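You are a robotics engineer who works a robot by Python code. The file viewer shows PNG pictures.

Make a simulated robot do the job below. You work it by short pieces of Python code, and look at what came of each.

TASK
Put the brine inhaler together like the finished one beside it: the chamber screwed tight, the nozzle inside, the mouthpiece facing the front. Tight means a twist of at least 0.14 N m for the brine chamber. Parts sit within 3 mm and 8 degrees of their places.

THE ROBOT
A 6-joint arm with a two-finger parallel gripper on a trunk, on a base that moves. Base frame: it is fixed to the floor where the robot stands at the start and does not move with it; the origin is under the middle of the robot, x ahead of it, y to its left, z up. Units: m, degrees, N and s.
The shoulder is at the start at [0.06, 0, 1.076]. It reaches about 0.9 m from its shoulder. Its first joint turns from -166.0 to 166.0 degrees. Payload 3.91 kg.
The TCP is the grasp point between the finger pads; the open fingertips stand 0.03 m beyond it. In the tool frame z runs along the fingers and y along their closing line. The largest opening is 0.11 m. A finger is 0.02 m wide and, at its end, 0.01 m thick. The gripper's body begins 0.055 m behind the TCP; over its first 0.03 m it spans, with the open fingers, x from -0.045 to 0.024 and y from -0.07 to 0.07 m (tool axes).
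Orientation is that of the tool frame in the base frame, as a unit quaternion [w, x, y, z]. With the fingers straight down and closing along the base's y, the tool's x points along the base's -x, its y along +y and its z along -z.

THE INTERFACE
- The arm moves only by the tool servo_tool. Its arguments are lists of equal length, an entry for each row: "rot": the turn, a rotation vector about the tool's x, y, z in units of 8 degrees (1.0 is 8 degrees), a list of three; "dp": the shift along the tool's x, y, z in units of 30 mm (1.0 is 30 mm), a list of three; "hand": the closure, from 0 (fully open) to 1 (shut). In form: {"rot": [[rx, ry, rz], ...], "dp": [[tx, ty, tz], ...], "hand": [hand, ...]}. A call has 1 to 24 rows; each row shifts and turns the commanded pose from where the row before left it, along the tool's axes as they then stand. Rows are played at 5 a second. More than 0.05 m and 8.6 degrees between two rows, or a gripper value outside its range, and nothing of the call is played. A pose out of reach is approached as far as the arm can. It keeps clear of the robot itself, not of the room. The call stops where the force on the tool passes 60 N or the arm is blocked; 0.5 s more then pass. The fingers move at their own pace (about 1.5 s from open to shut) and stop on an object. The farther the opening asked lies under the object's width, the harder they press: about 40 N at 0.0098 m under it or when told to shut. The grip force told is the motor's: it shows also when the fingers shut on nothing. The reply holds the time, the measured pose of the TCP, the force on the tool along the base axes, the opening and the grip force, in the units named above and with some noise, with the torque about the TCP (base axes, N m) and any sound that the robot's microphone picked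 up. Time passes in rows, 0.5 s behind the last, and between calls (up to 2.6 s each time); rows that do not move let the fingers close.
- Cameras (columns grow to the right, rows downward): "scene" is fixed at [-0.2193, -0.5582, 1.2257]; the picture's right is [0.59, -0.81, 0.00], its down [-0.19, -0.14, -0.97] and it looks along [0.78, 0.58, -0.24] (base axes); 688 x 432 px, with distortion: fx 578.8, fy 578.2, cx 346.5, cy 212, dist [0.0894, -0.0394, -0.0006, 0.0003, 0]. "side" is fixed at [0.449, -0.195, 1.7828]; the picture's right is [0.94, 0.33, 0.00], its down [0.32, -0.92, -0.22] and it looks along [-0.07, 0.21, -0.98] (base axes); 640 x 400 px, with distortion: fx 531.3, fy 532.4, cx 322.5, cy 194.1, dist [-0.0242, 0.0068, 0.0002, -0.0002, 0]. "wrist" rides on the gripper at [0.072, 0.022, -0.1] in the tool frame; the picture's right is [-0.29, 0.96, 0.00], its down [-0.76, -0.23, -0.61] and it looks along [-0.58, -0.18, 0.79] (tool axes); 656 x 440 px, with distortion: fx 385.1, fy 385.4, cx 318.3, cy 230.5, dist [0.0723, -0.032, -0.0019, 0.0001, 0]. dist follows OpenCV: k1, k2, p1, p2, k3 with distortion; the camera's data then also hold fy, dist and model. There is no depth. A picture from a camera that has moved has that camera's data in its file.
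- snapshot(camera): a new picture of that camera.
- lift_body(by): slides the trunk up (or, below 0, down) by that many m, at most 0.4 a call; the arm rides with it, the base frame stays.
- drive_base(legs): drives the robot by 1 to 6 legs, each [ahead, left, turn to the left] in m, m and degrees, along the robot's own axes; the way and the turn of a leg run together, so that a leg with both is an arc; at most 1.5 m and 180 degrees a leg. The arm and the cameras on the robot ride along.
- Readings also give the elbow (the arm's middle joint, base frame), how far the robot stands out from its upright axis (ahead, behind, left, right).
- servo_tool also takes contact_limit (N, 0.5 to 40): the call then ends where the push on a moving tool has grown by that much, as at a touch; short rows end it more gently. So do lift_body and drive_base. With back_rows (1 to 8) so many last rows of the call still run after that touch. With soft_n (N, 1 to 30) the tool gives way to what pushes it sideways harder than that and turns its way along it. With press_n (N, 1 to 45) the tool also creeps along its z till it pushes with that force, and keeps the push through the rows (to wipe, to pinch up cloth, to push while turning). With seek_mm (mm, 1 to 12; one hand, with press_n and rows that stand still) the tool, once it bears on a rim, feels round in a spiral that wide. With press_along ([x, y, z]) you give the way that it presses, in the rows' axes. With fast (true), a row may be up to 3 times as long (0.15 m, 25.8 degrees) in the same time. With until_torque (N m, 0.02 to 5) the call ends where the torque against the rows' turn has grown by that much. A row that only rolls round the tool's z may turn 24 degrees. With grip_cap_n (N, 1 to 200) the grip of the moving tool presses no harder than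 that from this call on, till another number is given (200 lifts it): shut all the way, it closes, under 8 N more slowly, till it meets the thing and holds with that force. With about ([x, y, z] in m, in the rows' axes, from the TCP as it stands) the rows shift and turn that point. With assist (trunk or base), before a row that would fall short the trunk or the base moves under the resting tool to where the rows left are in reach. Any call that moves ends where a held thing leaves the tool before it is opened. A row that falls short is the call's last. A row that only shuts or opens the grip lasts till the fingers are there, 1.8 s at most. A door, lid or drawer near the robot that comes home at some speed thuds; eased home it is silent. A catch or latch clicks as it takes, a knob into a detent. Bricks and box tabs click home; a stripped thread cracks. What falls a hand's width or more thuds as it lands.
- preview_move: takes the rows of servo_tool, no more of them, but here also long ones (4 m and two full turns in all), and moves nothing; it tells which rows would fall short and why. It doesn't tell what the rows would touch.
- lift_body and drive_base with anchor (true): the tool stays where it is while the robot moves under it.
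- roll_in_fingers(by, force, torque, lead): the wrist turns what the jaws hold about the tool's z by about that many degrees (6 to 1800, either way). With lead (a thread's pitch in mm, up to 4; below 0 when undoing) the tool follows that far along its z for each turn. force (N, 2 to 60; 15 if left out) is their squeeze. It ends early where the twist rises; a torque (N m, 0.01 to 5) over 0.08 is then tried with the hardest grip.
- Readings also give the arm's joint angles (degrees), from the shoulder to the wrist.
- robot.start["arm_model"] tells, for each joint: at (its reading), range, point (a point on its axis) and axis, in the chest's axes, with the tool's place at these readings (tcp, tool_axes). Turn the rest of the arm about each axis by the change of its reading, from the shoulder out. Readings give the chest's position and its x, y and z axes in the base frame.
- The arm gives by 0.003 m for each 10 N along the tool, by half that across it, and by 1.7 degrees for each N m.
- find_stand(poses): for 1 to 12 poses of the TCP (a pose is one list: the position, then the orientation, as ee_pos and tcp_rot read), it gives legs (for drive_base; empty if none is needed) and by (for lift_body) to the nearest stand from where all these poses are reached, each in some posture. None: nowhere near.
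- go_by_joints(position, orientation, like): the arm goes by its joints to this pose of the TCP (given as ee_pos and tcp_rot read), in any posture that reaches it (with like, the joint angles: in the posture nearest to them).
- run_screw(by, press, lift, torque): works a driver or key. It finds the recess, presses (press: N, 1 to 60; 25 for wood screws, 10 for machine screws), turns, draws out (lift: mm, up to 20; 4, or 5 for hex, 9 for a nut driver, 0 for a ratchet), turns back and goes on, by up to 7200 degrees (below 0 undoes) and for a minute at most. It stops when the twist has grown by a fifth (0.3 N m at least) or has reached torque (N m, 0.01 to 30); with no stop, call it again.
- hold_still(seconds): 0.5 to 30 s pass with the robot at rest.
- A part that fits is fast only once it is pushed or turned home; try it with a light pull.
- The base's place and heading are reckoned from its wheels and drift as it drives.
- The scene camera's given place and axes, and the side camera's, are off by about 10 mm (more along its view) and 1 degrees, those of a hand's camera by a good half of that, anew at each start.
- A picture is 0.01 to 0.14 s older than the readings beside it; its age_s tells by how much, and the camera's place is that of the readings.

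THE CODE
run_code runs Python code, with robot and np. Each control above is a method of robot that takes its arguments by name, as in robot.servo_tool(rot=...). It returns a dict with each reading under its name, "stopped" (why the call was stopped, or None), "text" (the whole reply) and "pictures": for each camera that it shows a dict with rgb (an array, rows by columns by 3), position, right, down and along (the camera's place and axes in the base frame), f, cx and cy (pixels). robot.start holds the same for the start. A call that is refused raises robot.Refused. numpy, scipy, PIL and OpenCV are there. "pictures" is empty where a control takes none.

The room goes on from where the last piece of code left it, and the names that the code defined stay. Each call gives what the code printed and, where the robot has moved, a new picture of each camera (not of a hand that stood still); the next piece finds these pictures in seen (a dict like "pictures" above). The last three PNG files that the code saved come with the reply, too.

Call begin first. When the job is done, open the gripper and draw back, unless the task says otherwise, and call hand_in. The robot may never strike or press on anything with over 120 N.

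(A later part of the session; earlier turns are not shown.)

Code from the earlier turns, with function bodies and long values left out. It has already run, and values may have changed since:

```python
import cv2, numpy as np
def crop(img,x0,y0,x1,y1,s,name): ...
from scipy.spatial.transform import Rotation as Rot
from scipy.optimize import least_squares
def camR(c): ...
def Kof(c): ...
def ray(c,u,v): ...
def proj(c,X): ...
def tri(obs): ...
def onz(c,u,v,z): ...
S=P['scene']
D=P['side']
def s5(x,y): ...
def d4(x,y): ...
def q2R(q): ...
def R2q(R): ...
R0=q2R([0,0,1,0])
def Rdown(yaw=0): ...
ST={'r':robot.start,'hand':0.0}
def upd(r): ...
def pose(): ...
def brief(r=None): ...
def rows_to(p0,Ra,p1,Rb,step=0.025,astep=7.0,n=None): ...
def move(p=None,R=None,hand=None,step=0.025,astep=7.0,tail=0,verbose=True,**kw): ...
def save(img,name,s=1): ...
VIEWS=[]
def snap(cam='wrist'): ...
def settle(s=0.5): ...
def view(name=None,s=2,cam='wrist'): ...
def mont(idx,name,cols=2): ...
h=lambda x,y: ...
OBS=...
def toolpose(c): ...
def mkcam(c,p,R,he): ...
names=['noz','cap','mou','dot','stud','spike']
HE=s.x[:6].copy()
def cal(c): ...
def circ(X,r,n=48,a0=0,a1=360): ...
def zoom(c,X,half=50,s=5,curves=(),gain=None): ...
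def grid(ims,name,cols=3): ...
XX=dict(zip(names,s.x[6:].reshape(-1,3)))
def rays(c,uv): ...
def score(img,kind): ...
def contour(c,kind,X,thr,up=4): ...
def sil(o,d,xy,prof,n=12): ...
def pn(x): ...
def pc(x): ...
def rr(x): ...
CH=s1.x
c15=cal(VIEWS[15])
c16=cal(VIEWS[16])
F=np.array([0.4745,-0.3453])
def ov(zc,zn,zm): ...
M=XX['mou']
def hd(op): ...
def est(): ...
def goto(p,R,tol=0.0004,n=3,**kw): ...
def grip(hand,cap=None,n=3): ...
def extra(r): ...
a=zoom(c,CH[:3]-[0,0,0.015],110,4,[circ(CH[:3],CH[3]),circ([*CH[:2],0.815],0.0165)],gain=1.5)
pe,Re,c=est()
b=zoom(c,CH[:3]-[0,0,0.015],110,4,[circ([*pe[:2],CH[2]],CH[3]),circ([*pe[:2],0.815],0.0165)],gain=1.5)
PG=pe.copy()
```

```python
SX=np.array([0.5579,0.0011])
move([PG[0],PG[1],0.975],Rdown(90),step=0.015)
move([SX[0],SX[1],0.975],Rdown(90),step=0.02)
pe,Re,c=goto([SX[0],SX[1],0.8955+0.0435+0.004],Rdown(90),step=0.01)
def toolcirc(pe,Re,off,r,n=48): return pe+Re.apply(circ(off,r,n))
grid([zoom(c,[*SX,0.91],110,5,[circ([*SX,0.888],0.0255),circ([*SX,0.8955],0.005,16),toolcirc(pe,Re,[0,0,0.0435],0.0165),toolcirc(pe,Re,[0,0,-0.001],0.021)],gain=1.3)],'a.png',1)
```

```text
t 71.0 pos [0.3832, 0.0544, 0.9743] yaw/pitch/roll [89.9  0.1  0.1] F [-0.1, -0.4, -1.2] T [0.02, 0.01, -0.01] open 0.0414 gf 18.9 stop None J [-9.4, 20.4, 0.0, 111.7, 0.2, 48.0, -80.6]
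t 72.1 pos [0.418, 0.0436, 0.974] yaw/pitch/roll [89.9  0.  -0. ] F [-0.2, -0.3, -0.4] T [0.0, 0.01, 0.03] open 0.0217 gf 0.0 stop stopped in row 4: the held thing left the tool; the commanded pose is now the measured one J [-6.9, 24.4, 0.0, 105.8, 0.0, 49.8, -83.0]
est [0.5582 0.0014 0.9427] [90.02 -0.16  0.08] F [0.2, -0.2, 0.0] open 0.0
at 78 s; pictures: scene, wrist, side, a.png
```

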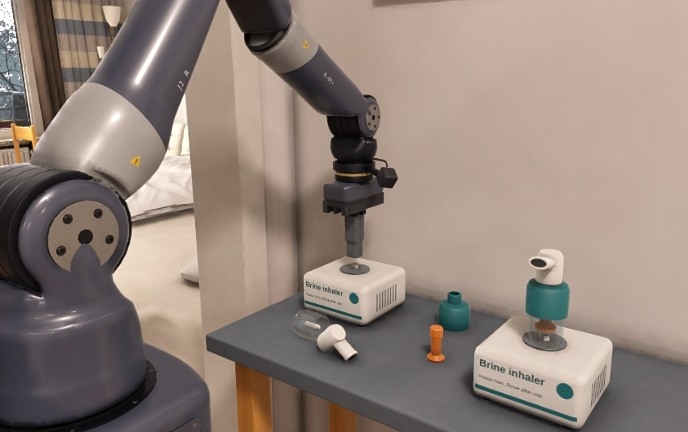

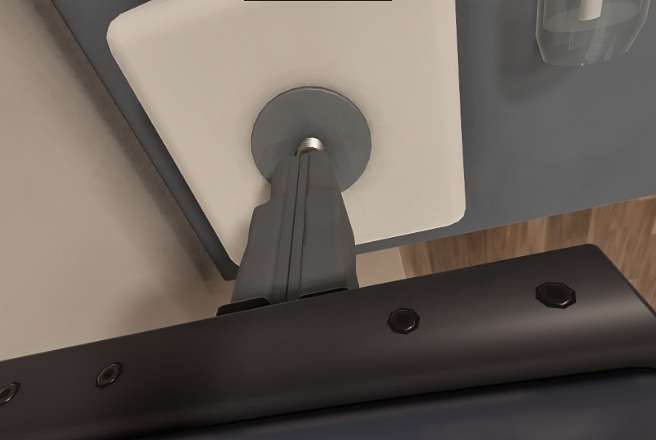

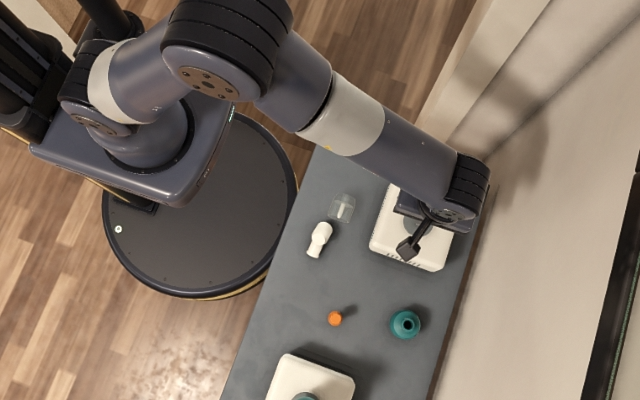

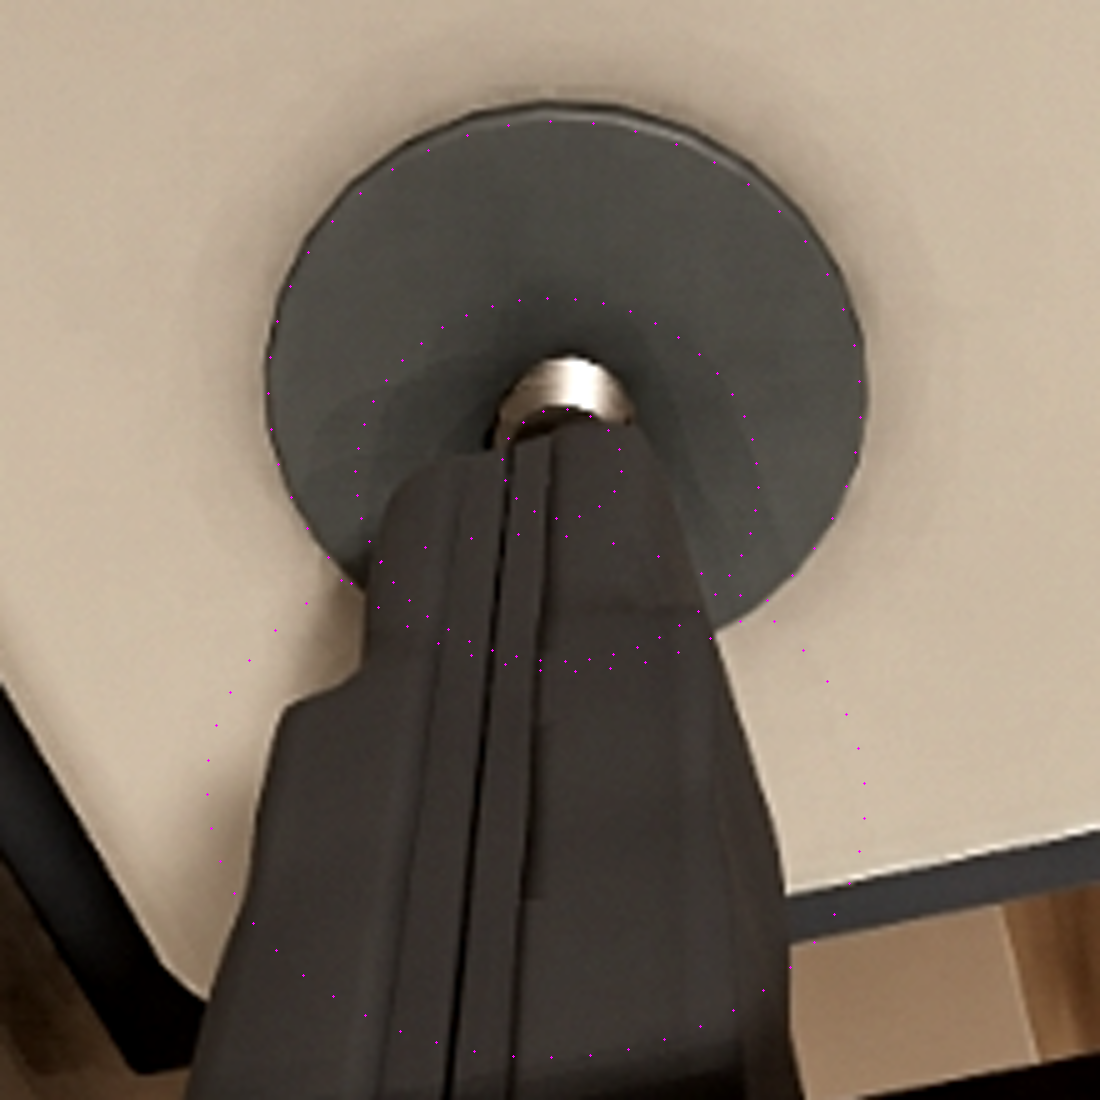

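```python
_move=move
class Stop(Exception): pass
def move(*a,ok=False,**k):
    r=_move(*a,**k)
    if k.get('verbose',True): extra(r)
    if r['stopped'] and not ok: 
        print(r['text']); raise Stop(r['stopped'])
    return r
sc=seen['scene']; sd=seen['side']
crop(sc['rgb'],270,290,390,380,10,'c.png')
move([0.54,0.0,0.99],Rdown(90),hand=0)
move([0.43,-0.07,0.95],Rdown(90)); settle(); view(); i1=len(VIEWS)-1
move([0.40,-0.03,0.93],Rdown(0)); settle(); view(); i2=len(VIEWS)-1
grid([zoom(cal(VIEWS[i]),[0.42,-0.02,0.835],120,3.5) for i in (i1,i2)],'a.png',2)
print(i1,i2)
```

```text
t 79.3 pos [0.5391, 0.0019, 0.9914] yaw/pitch/roll [89.8  0.2 -0.3] F [-0.3, -0.1, -0.6] T [0.0, 0.02, 0.05] open 0.0682 gf 0.6 stop None J [-0.3, 37.4, 0.0, 81.0, -0.3, 61.7, -89.5]
t 81.2 pos [0.4309, -0.0721, 0.9501] yaw/pitch/roll [90.5  0.2  0.2] F [0.1, -0.4, -0.2] T [0.01, -0.03, 0.01] open 0.1099 gf 0.1 stop None J [11.1, 29.6, 0.0, 103.6, 0.2, 47.1, -101.6]
t 84.8 pos [0.3993, -0.0281, 0.9293] yaw/pitch/roll [-0.2  0.1 -0.3] F [-0.1, 1.1, -0.9] T [0.01, -0.02, -0.02] open 0.1099 gf 0.1 stop None J [4.8, 28.4, 0.0, 111.5, -0.4, 40.2, -4.3]
27 28
at 85 s; pictures: scene, wrist, side, c.png, a.png
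```

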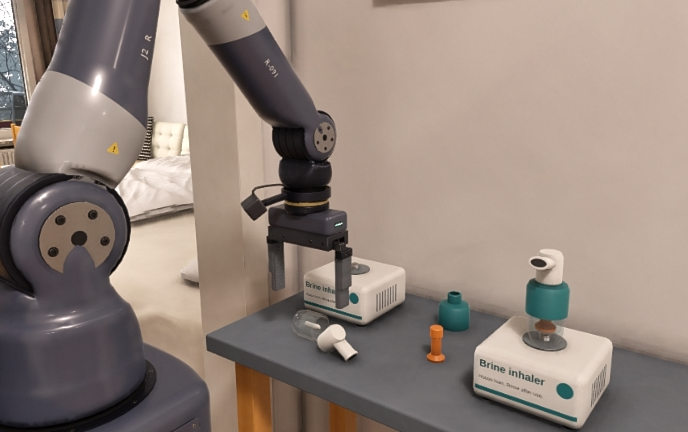

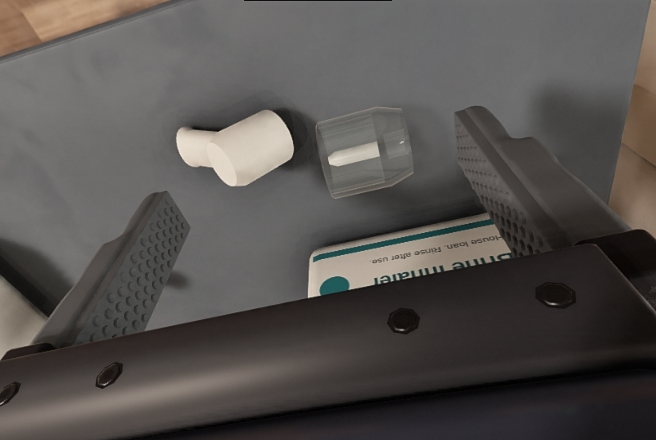

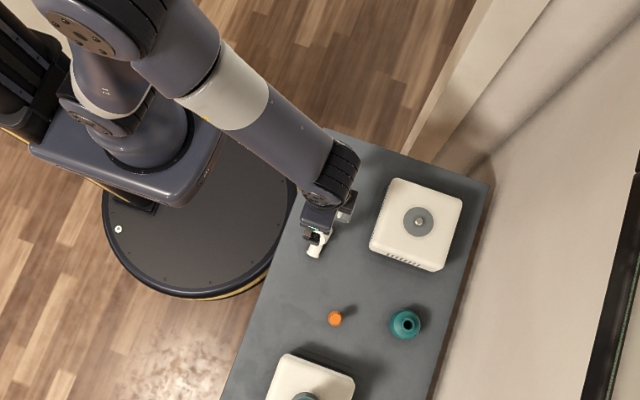

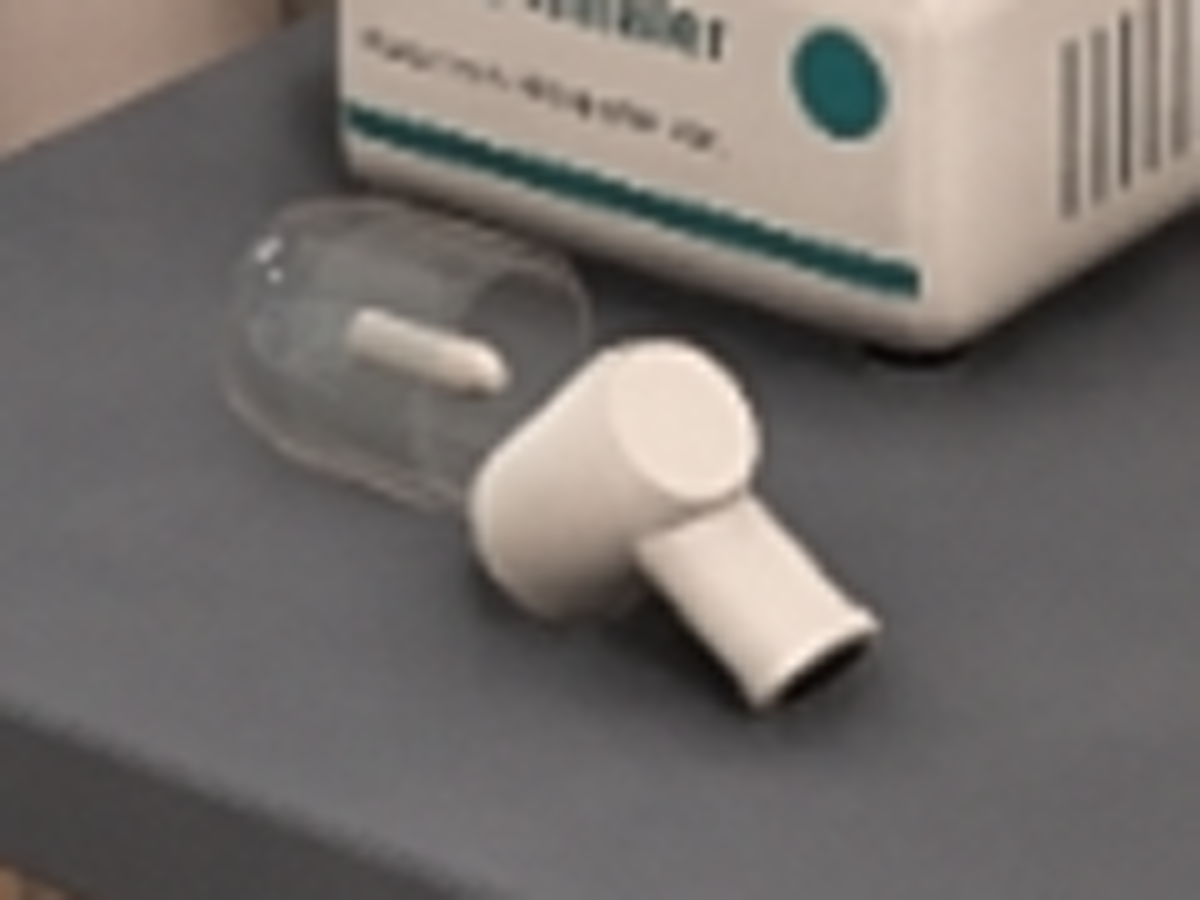

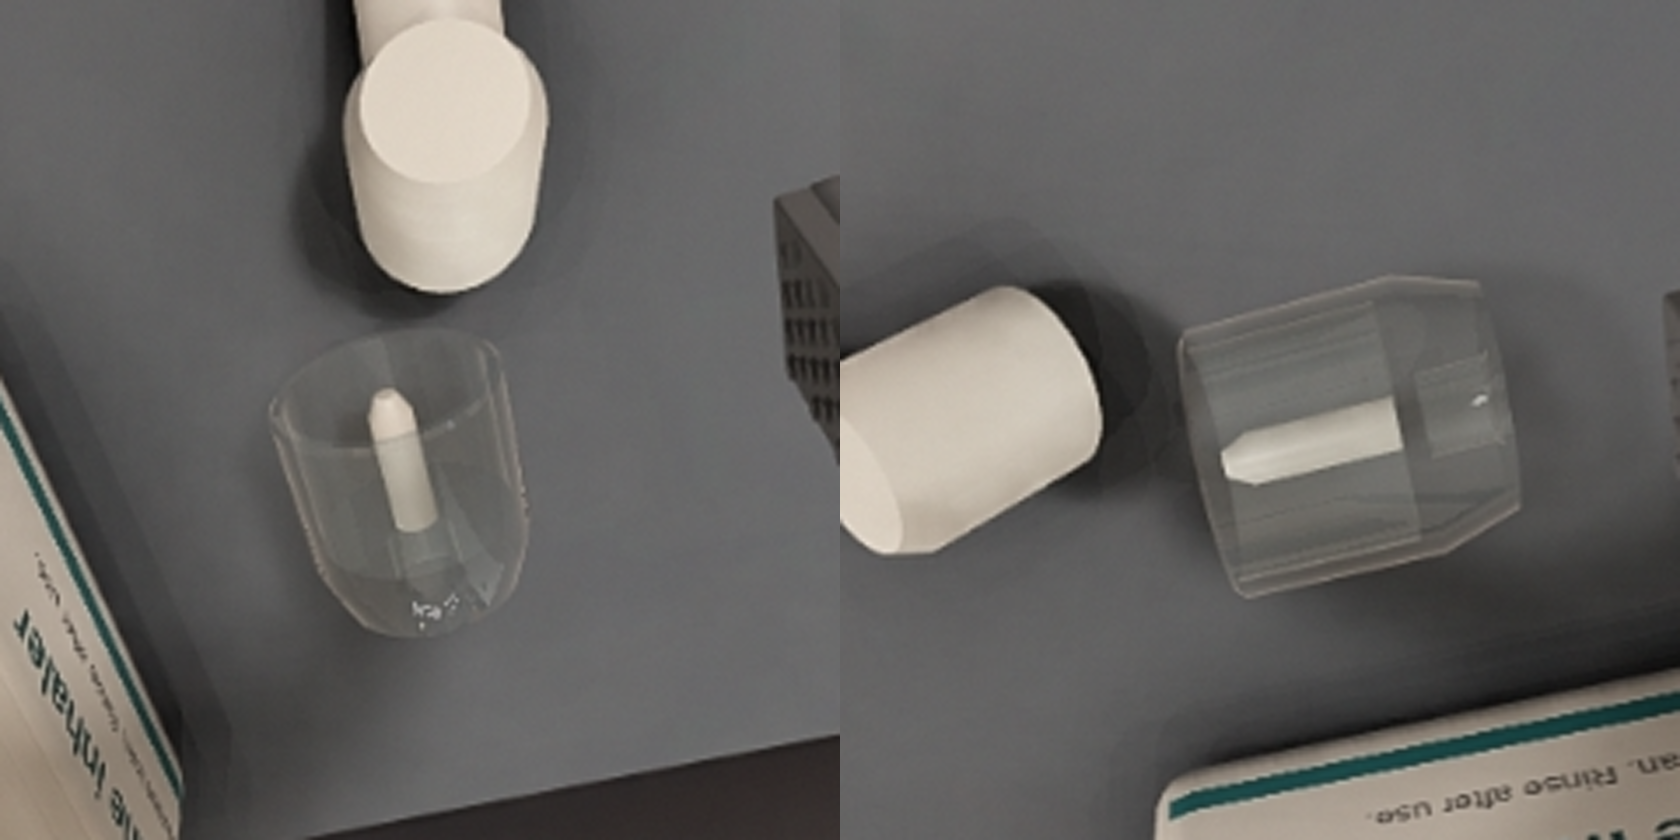

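```python
def unz(c,X,half,s,a,b):
    u,v=proj(c,X)[0]; return (c,int(u)-half+(a+.5)/s-.5,int(v)-half+(b+.5)/s-.5)
cA,cB=cal(VIEWS[27]),cal(VIEWS[28]); Z=[0.42,-0.02,0.835]
tip=tri([unz(cA,Z,120,3.5,385,397),unz(cB,Z,120,3.5,386,467)]); bas=tri([unz(cA,Z,120,3.5,417,522),unz(cB,Z,120,3.5,558,424)])
print(tip,bas)
def acirc(o,a,t,r,n=40):
    a=np.array(a)/np.linalg.norm(a); e1=np.cross(a,[1,0,0.]) if abs(a[0])<0.9 else np.cross(a,[0,1.,0]); e1/=np.linalg.norm(e1); e2=np.cross(a,e1); th=np.linspace(0,2*np.pi,n,endpoint=False)
    return o+a*t+r*(np.outer(np.cos(th),e1)+np.outer(np.sin(th),e2))
ax=tip[0]-bas[0]; ax[2]=0; ax/=np.linalg.norm(ax); o=bas[0].copy(); o[2]=0.836; o-=ax*0.015; print(o,ax,np.degrees(np.arctan2(ax[1],ax[0])))
cv=[acirc(o,ax,0,0.0165),acirc(o,ax,0.012,0.021),acirc(o,ax,0.0445,0.021),acirc(o,ax,0.015,0.004,12),acirc(o,ax,0.042,0.002,8)]
grid([zoom(c,Z,120,3.5,cv) for c in (cA,cB)],'a.png',2)
mt=tri([unz(cA,Z,120,3.5,445,100),(cB,221,163)]); print('mouth top',mt)
# base outline from view 10
c=cal(VIEWS[10]); print([onz(c,u-656,v-440,0.881) for u,v in [(762,525),(1030,448),(1066,676),(872,717)]])
c=cal(VIEWS[2]); print([onz(c,*h(u,v),0.881) for u,v in [(438,270),(913,138),(933,508),(582,574)]])
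```

```text
(array([ 0.4251, -0.0276,  0.8365]), [np.float64(0.00011189952561839728), np.float64(0.0001118995256184705)]) (array([ 0.4256, -0.0002,  0.8366]), [np.float64(0.00022097708609635527), np.float64(0.0002209770860963639)])
[0.4259 0.0148 0.836 ] [-0.0191 -0.9998  0.    ] -91.096165965193
mouth top (array([ 0.4039, -0.0791,  0.8506]), [np.float64(0.00042834796513901746), np.float64(0.00042834796513899854)])
[array([ 0.6154, -0.0631,  0.881 ]), array([ 0.4933, -0.0597,  0.881 ]), array([0.4954, 0.0615, 0.881 ]), array([0.6217, 0.0615, 0.881 ])]
[array([ 0.4951, -0.0603,  0.881 ]), array([0.4973, 0.0648, 0.881 ]), array([0.6197, 0.0625, 0.881 ]), array([ 0.6173, -0.0616,  0.881 ])]
at 85 s; pictures: a.png
```

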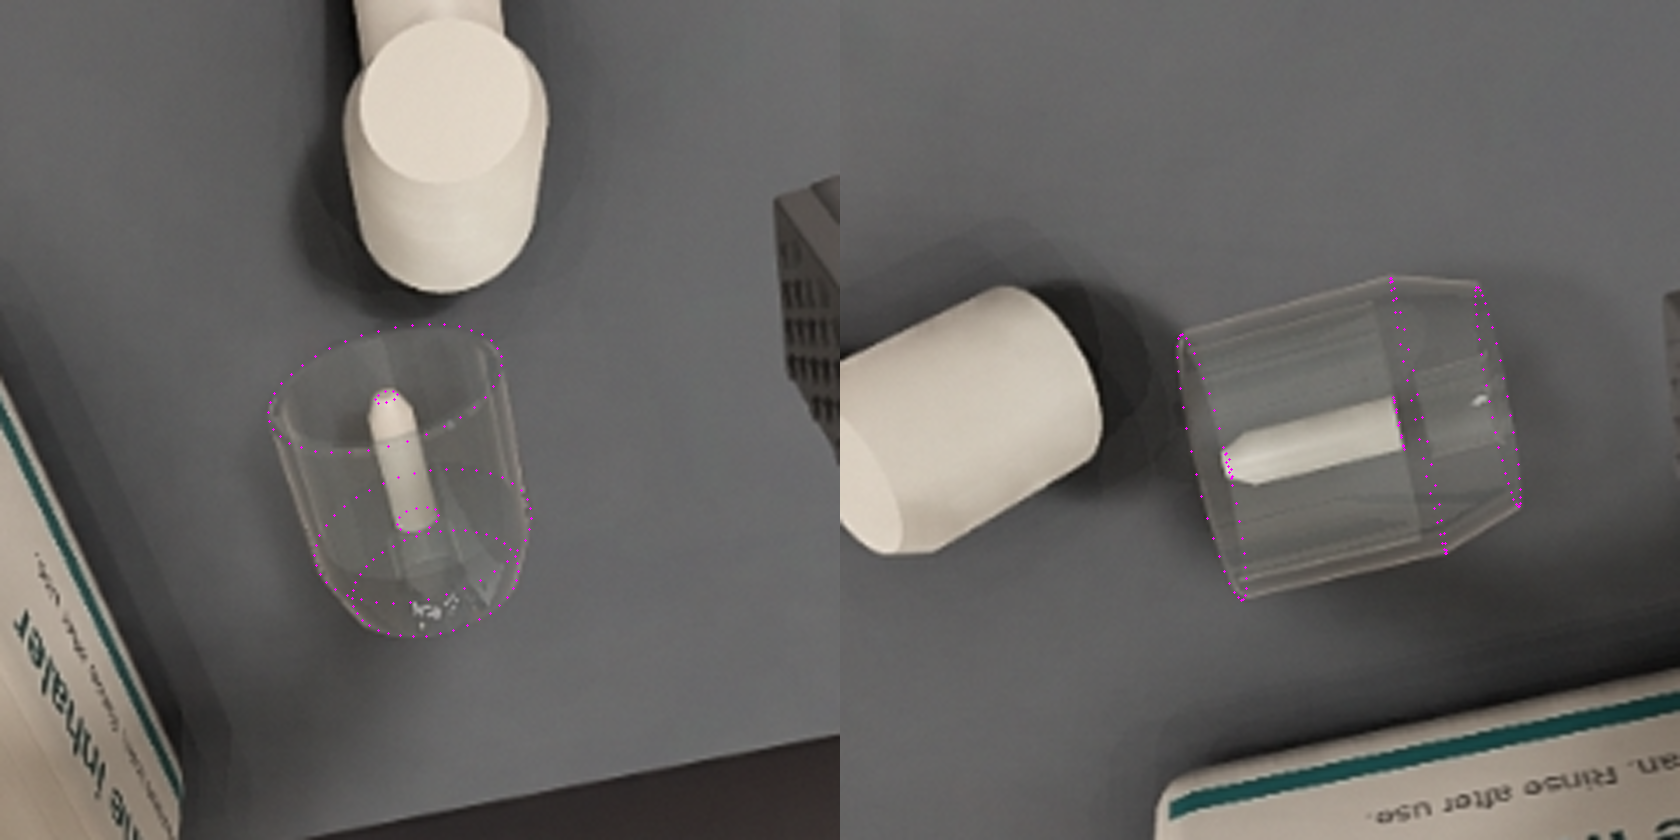

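```python
# wall end: vertical edges seen by scene and side cameras
for u,v in [(188,100),(200,280),(226,100),(243,280)]:
    oo,d=ray(S,u,v); print('scene',u,v,[ (oo+d*(y-oo[1])/d[1]).round(3) for y in (0.15,0.2,0.3)])
for u,v in [(402,152),(478,0),(411,153),(493,0),(432,162),(549,0)]:
    print('side',u,v,[onz(D,u,v,z).round(3) for z in (0,0.5,0.8,1.1)])
yaw=np.degrees(np.arctan2(ax[1],ax[0]))+180
print(yaw)
def Rtilt(yaw,pitch): return Rot.from_euler('z',yaw,degrees=True)*Rot.from_euler('y',-pitch,degrees=True)*R0
Rp=Rtilt(yaw,32); print(Rp.apply([0,0,1]),Rp.apply([1,0,0]))
Rr=Rtilt(yaw,-58); print(Rr.apply([0,0,1]))
G=o+ax*0.026; Tp=G-Rp.apply([0,0,0.019])
def prev(seq):
    p0,Ra=pose(); rot=[];dp=[]
    for p,R in seq:
        a,b=rows_to(p0,Ra,np.array(p),R,n=3); rot+=a;dp+=b;p0,Ra=np.array(p),R
    print(robot.preview_move(rot=rot,dp=dp,hand=[0]*len(rot))['text'])
prev([([0.42,-0.05,0.93],Rdown(yaw)),(Tp-Rp.apply([0,0,0.05]),Rp),(Tp,Rp),(Tp+[0,0,0.03],Rp),([0.40,0.03,0.89],Rdown(yaw)),([0.40,0.04,0.87],Rr),([0.40,0.04,0.851],Rr)])
```

```text
scene 188 100 [array([0.349, 0.15 , 1.179]), array([0.389, 0.2  , 1.175]), array([0.469, 0.3  , 1.169])]
scene 200 280 [array([0.349, 0.15 , 0.896]), array([0.389, 0.2  , 0.873]), array([0.469, 0.3  , 0.826])]
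scene 226 100 [array([0.422, 0.15 , 1.176]), array([0.468, 0.2  , 1.172]), array([0.558, 0.3  , 1.165])]
scene 243 280 [array([0.44 , 0.15 , 0.868]), array([0.487, 0.2  , 0.843]), array([0.58 , 0.3  , 0.792])]
side 402 152 [array([0.531, 0.414, 0.   ]), array([0.508, 0.243, 0.5  ]), array([0.494, 0.141, 0.8  ]), array([0.48 , 0.038, 1.1  ])]
side 478 0 [array([0.624, 1.078, 0.   ]), array([0.575, 0.721, 0.5  ]), array([0.545, 0.507, 0.8  ]), array([0.516, 0.292, 1.1  ])]
side 411 153 [array([0.562, 0.421, 0.   ]), array([0.53 , 0.248, 0.5  ]), array([0.511, 0.144, 0.8  ]), array([0.492, 0.041, 1.1  ])]
side 493 0 [array([0.677, 1.097, 0.   ]), array([0.613, 0.735, 0.5  ]), array([0.575, 0.517, 0.8  ]), array([0.536, 0.3  , 1.1  ])]
side 432 162 [array([0.641, 0.414, 0.   ]), array([0.587, 0.243, 0.5  ]), array([0.555, 0.141, 0.8  ]), array([0.522, 0.038, 1.1  ])]
side 549 0 [array([0.877, 1.168, 0.   ]), array([0.757, 0.786, 0.5  ]), array([0.685, 0.557, 0.8  ]), array([0.613, 0.327, 1.1  ])]
88.903834034807
[ 0.0101  0.5298 -0.848 ] [-0.0162 -0.8479 -0.5299]
[-0.0162 -0.8479 -0.5299]
every row is in reach
at 85 s; pictures: scene, wrist, side
```

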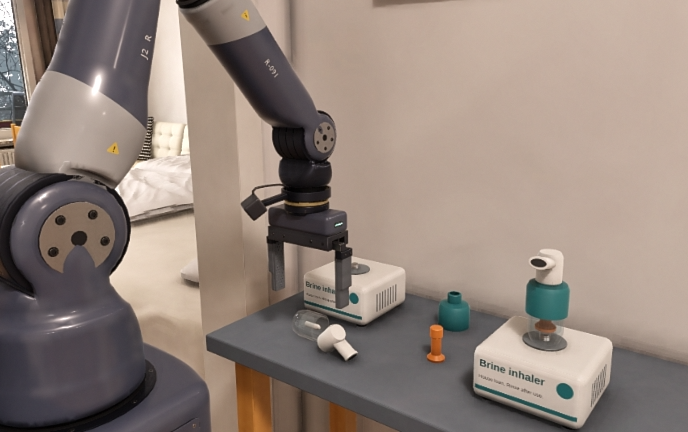

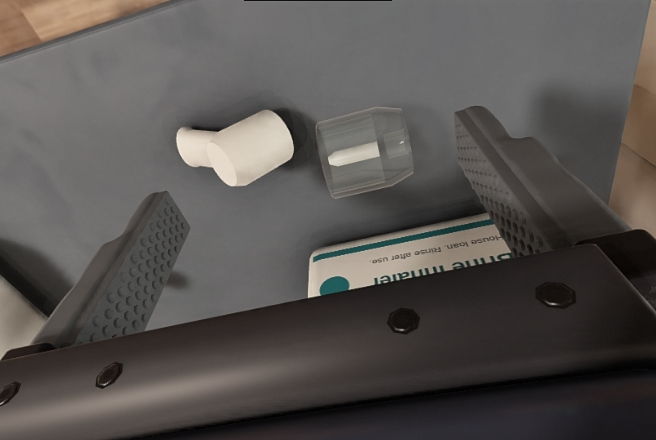

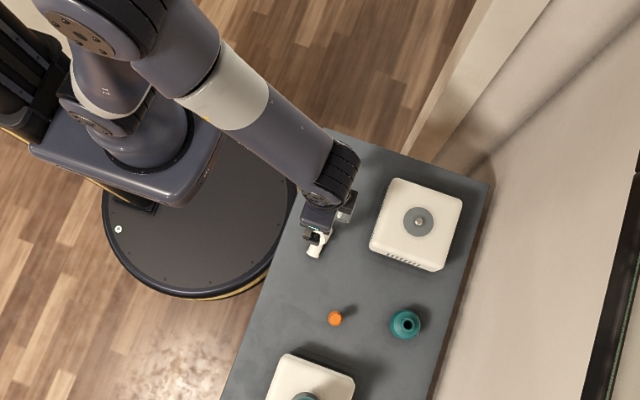

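```python
move([0.41,-0.05,0.95],Rdown(yaw),hand=hd(0.064))
move(Tp-Rp.apply([0,0,0.08]),Rp)
pe,Re,c=goto(Tp-Rp.apply([0,0,0.045]),Rp,step=0.01)
grid([zoom(c,G,120,4,cv)],'a.png',1)
```

```text
t 88.6 pos [0.4111, -0.052, 0.9506] yaw/pitch/roll [89.2 -0.   0.5] F [0.0, -0.2, 0.5] T [0.02, -0.01, 0.0] open 0.0638 gf 0.1 stop None J [8.7, 26.9, 0.0, 108.1, 0.7, 45.1, -98.4]
t 90.0 pos [0.4238, -0.0636, 0.9207] yaw/pitch/roll [89.1 -0.8 31.5] F [0.6, -0.4, 0.0] T [0.03, 0.0, -0.02] open 0.0638 gf 0.1 stop None J [25.3, 39.9, 0.0, 101.1, 34.4, 58.1, -137.7]
est [ 0.4246 -0.0446  0.8906] [88.82 -0.42 31.9 ] F [0.3, -0.1, 0.2] open 0.0638
at 94 s; pictures: scene, wrist, side, a.png
```

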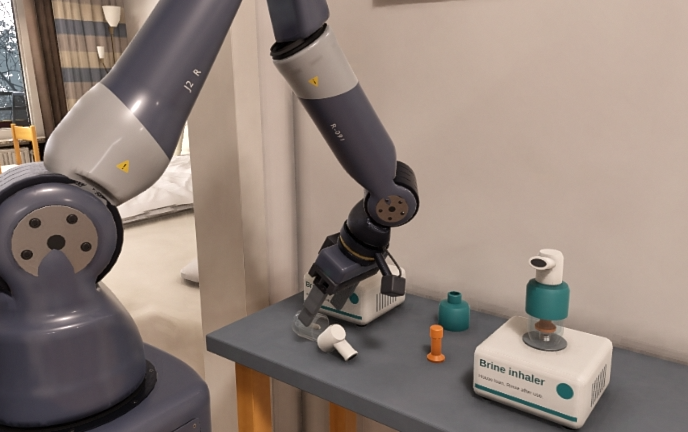

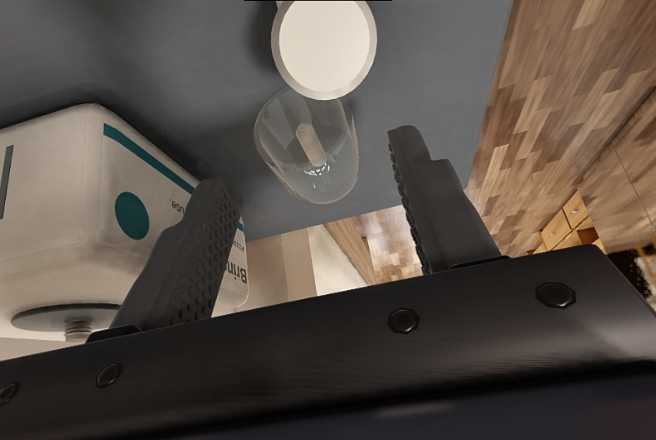

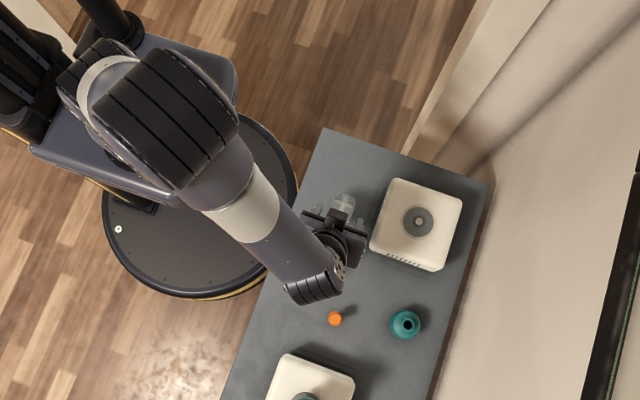

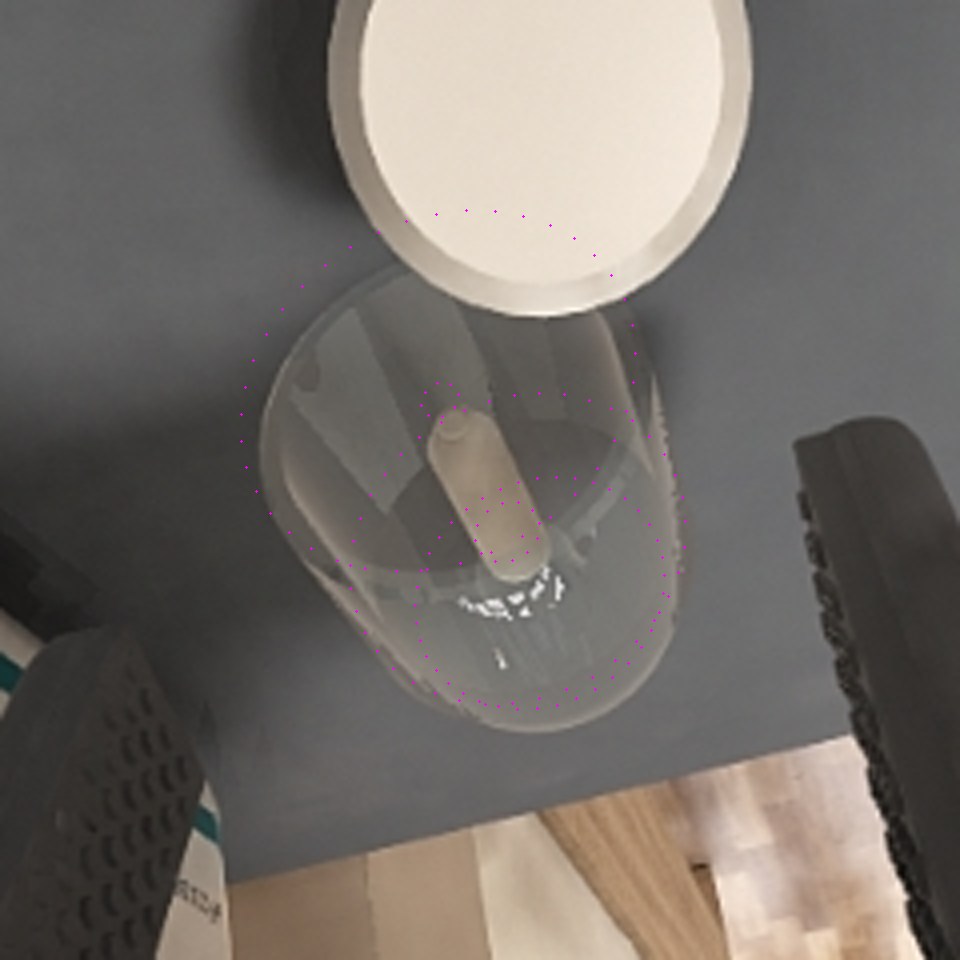

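```python
iT=len(VIEWS)-1; cT=cal(VIEWS[iT])
O2=OBS+[(27,'ltip',*unz(cA,Z,120,3.5,385,397)[1:]),(28,'ltip',*unz(cB,Z,120,3.5,386,467)[1:]),(iT,'ltip',*unz(cT,G,120,4,452,424)[1:]),
(27,'lbas',*unz(cA,Z,120,3.5,417,522)[1:]),(28,'lbas',*unz(cB,Z,120,3.5,558,424)[1:]),(iT,'lbas',*unz(cT,G,120,4,518,553)[1:]),
(27,'lm',*unz(cA,Z,120,3.5,445,100)[1:]),(28,'lm',221,163),(iT,'lm',*unz(cT,G,120,4,541,75)[1:]),
(iT,'dot',132,215.5),(15,'noz',*h(1018,86)),(28,'dot',335,286),
(15,'ft',*h(672,515)),(16,'ft',*h(655,514)),(15,'fo',*h(641,453)),(16,'fo',*h(535,498))]
names2=names+['ltip','lbas','lm','ft','fo']
X0=np.array([tri([(cal(VIEWS[i]),u,v) for i,n,u,v in O2 if n==m])[0] for m in names2])
used=sorted(set(o[0] for o in O2))
PP={}
for i in used:
    p,R,p2,R2=toolpose(VIEWS[i]); PP[i]=((p+p2)/2,Rot.concatenate([R,R2]).mean())
TIPS=[([0.01,-0.055,0.03],h(332,382)),([-0.01,-0.055,0.03],h(381,456)),([0.01,0.055,0.03],h(909,226)),([-0.01,0.055,0.03],h(915,325))]
def res2(x,wt):
    he=x[:6];n=len(names2);X=x[6:6+3*n].reshape(-1,3);dv=x[6+3*n:].reshape(-1,6);o=[]
    cs={i:mkcam(VIEWS[i],PP[i][0]+dv[k,:3],PP[i][1]*Rot.from_rotvec(dv[k,3:]),he) for k,i in enumerate(used)}
    for i,nm,u,v in O2: o+=list((proj(cs[i],X[names2.index(nm)])[0]-[u,v])/0.6)
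    ct=mkcam(VIEWS[0],np.zeros(3),Rot.identity(),he)
    for X_,uv in TIPS: o+=list((proj(ct,X_)[0]-uv)*wt)
    return np.r_[o,he[:3]/0.005,he[3:]/0.01,dv[:,:3].ravel()/0.0005,dv[:,3:].ravel()/0.0012]
for wt in (0,0.5):
    s2=least_squares(res2,np.r_[HE,X0.ravel(),np.zeros(6*len(used))],x_scale=0.001,args=(wt,))
    cov=np.linalg.inv(s2.jac.T@s2.jac)
    print(wt,'cost',s2.cost,s2.x[:3],np.degrees(s2.x[3:6]),'sd',np.sqrt(np.diag(cov))[:6])
    for nm,X in zip(names2,s2.x[6:6+3*len(names2)].reshape(-1,3)): print('  ',nm,X)
    print(s2.x[6+3*len(names2):].reshape(-1,6)[-1], res2(s2.x,1)[2*len(O2):2*len(O2)+8])
```

```text
0 cost 49.44738887487652 [ 0.0001  0.0046 -0.0026] [-0.4465 -0.1497 -0.5017] sd [0.0006 0.0005 0.0011 0.0024 0.0021 0.0016]
   noz [ 0.4753 -0.1974  0.8673]
   cap [ 0.5934 -0.1684  0.872 ]
   mou [ 0.4087 -0.04    0.8559]
   dot [ 0.4915 -0.0438  0.8699]
   stud [0.5577 0.0009 0.8996]
   spike [0.3828 0.0546 0.861 ]
   ltip [ 0.4246 -0.0282  0.8414]
   lbas [ 0.4251 -0.0011  0.8414]
   lm [ 0.4037 -0.0792  0.8555]
   ft [ 0.474  -0.3454  1.0058]
   fo [ 0.4342 -0.3446  1.0029]
[-0.0001  0.     -0.0004 -0.0001 -0.0001  0.0001] [ 3.3117 -2.3487  3.1957 -0.8473 -2.0215 -1.4221 -1.0168 -0.6167]
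0.5 cost 51.852378528247215 [ 0.      0.0046 -0.0014] [-0.446  -0.1286 -0.5357] sd [0.0005 0.0005 0.0006 0.0022 0.002  0.0015]
   noz [ 0.4754 -0.1973  0.8663]
   cap [ 0.5934 -0.1682  0.871 ]
   mou [ 0.4087 -0.0399  0.8548]
   dot [ 0.4914 -0.0437  0.869 ]
   stud [0.5576 0.001  0.8985]
   spike [0.3827 0.0546 0.86  ]
   ltip [ 0.4246 -0.0282  0.8406]
   lbas [ 0.4251 -0.0011  0.8406]
   lm [ 0.4037 -0.0792  0.8547]
   ft [ 0.4741 -0.3452  1.005 ]
   fo [ 0.4344 -0.3445  1.002 ]
[ 0.     -0.0003 -0.0005 -0.     -0.0001  0.0002] [ 2.2245 -1.0047  2.2932  0.6215 -1.2817 -0.1763 -0.3462  0.8339]
at 94 s; pictures: none, as the robot has not moved
```

```python
HE=s2.x[:6].copy(); XX=dict(zip(names2,s2.x[6:6+3*len(names2)].reshape(-1,3)))
o=XX['lbas']-ax*0.015; o[2]=0.8395
G=o+ax*0.026; Tp=G-Rp.apply([0,0,0.018]); print(G,Tp)
cv=[acirc(o,ax,0,0.0165),acirc(o,ax,0.012,0.021),acirc(o,ax,0.0445,0.021),acirc(o,ax,0.015,0.004,12),acirc(o,ax,0.042,0.002,8)]
move(Tp,Rp,step=0.008,contact_limit=4)
pe,Re,c=goto(Tp,Rp)
grid([zoom(c,G,120,4,cv)],'a.png',1)
```

```text
[ 0.4249 -0.0121  0.8395] [ 0.4247 -0.0216  0.8548]
t 96.1 pos [0.4252, -0.0212, 0.8534] yaw/pitch/roll [89.5 -0.4 32.1] F [0.2, 0.1, 0.1] T [-0.03, 0.01, 0.01] open 0.0638 gf 0.1 stop None J [19.6, 48.8, 0.0, 103.2, 42.6, 48.2, -143.6]
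est [ 0.4243 -0.0219  0.8556] [88.92 -0.66 31.73] F [0.0, 0.7, 0.0] open 0.0638
at 99 s; pictures: scene, wrist, side, a.png
```

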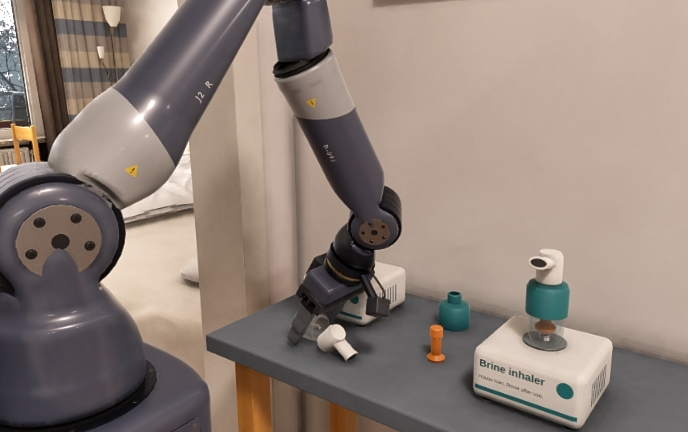

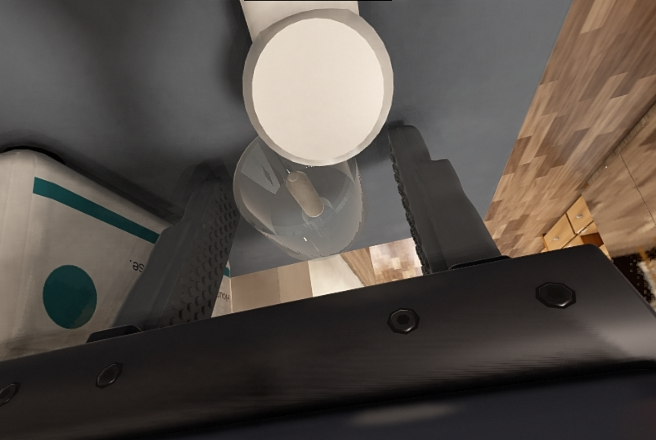

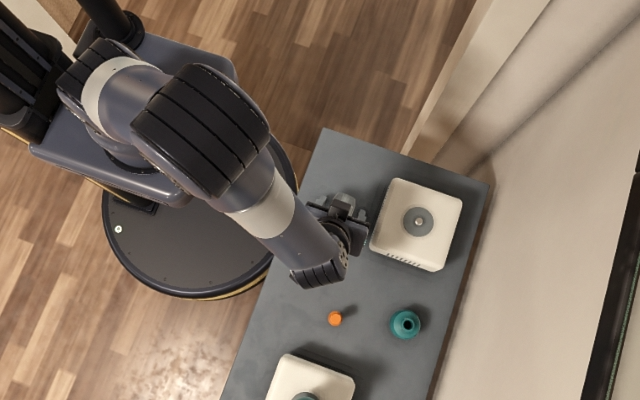

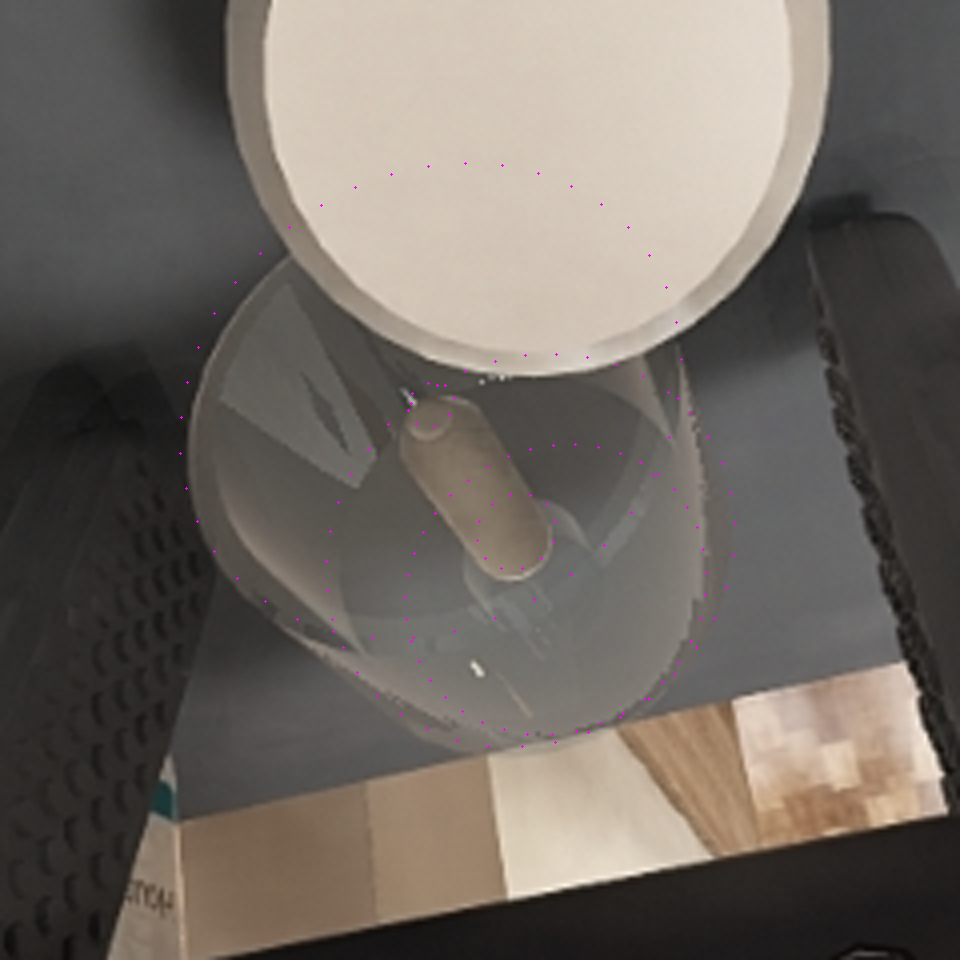

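```python
grip(1.0,25,8)
c1=view(); pg,Rg,_=est()
move(pg+[0,0,0.012],Rp,step=0.004)
c2=view(); settle(4); brief(); c3=view()
def wcrop(c,x0=200,y0=90,w=240,hh=200,s=3): return cv2.resize(c['rgb'][y0:y0+hh,x0:x0+w],None,fx=s,fy=s,interpolation=cv2.INTER_CUBIC)
grid([wcrop(c1),wcrop(c2),wcrop(c3),np.clip(128+4*(wcrop(c3).astype(int)-wcrop(c2)),0,255).astype(np.uint8)],'a.png',2)
```

```text
t 101.9 pos [0.4234, -0.0226, 0.8551] yaw/pitch/roll [89.1 -0.6 32. ] F [0.1, -0.1, 0.3] T [0.01, 0.01, -0.03] open 0.0409 gf 21.9 stop None J [20.0, 48.4, 0.0, 103.6, 42.5, 48.0, -143.3]
  > mean force: [0.05, 0.05, -0.02]
t 103.0 pos [0.4243, -0.0204, 0.8679] yaw/pitch/roll [89.1 -0.6 32. ] F [-0.3, -0.2, -0.2] T [-0.02, 0.03, 0.02] open 0.0409 gf 21.9 stop None J [19.8, 46.4, 0.0, 103.7, 41.5, 49.3, -141.6]
t 107.0 pos [0.4244, -0.0204, 0.8676] yaw/pitch/roll [89.1 -0.6 32. ] F [-0.8, -0.5, 0.4] T [-0.02, -0.02, 0.03] open 0.0409 gf 22.0 stop None J [19.8, 46.4, 0.0, 103.7, 41.5, 49.3, -141.6]
at 107 s; pictures: scene, wrist, side, a.png
```

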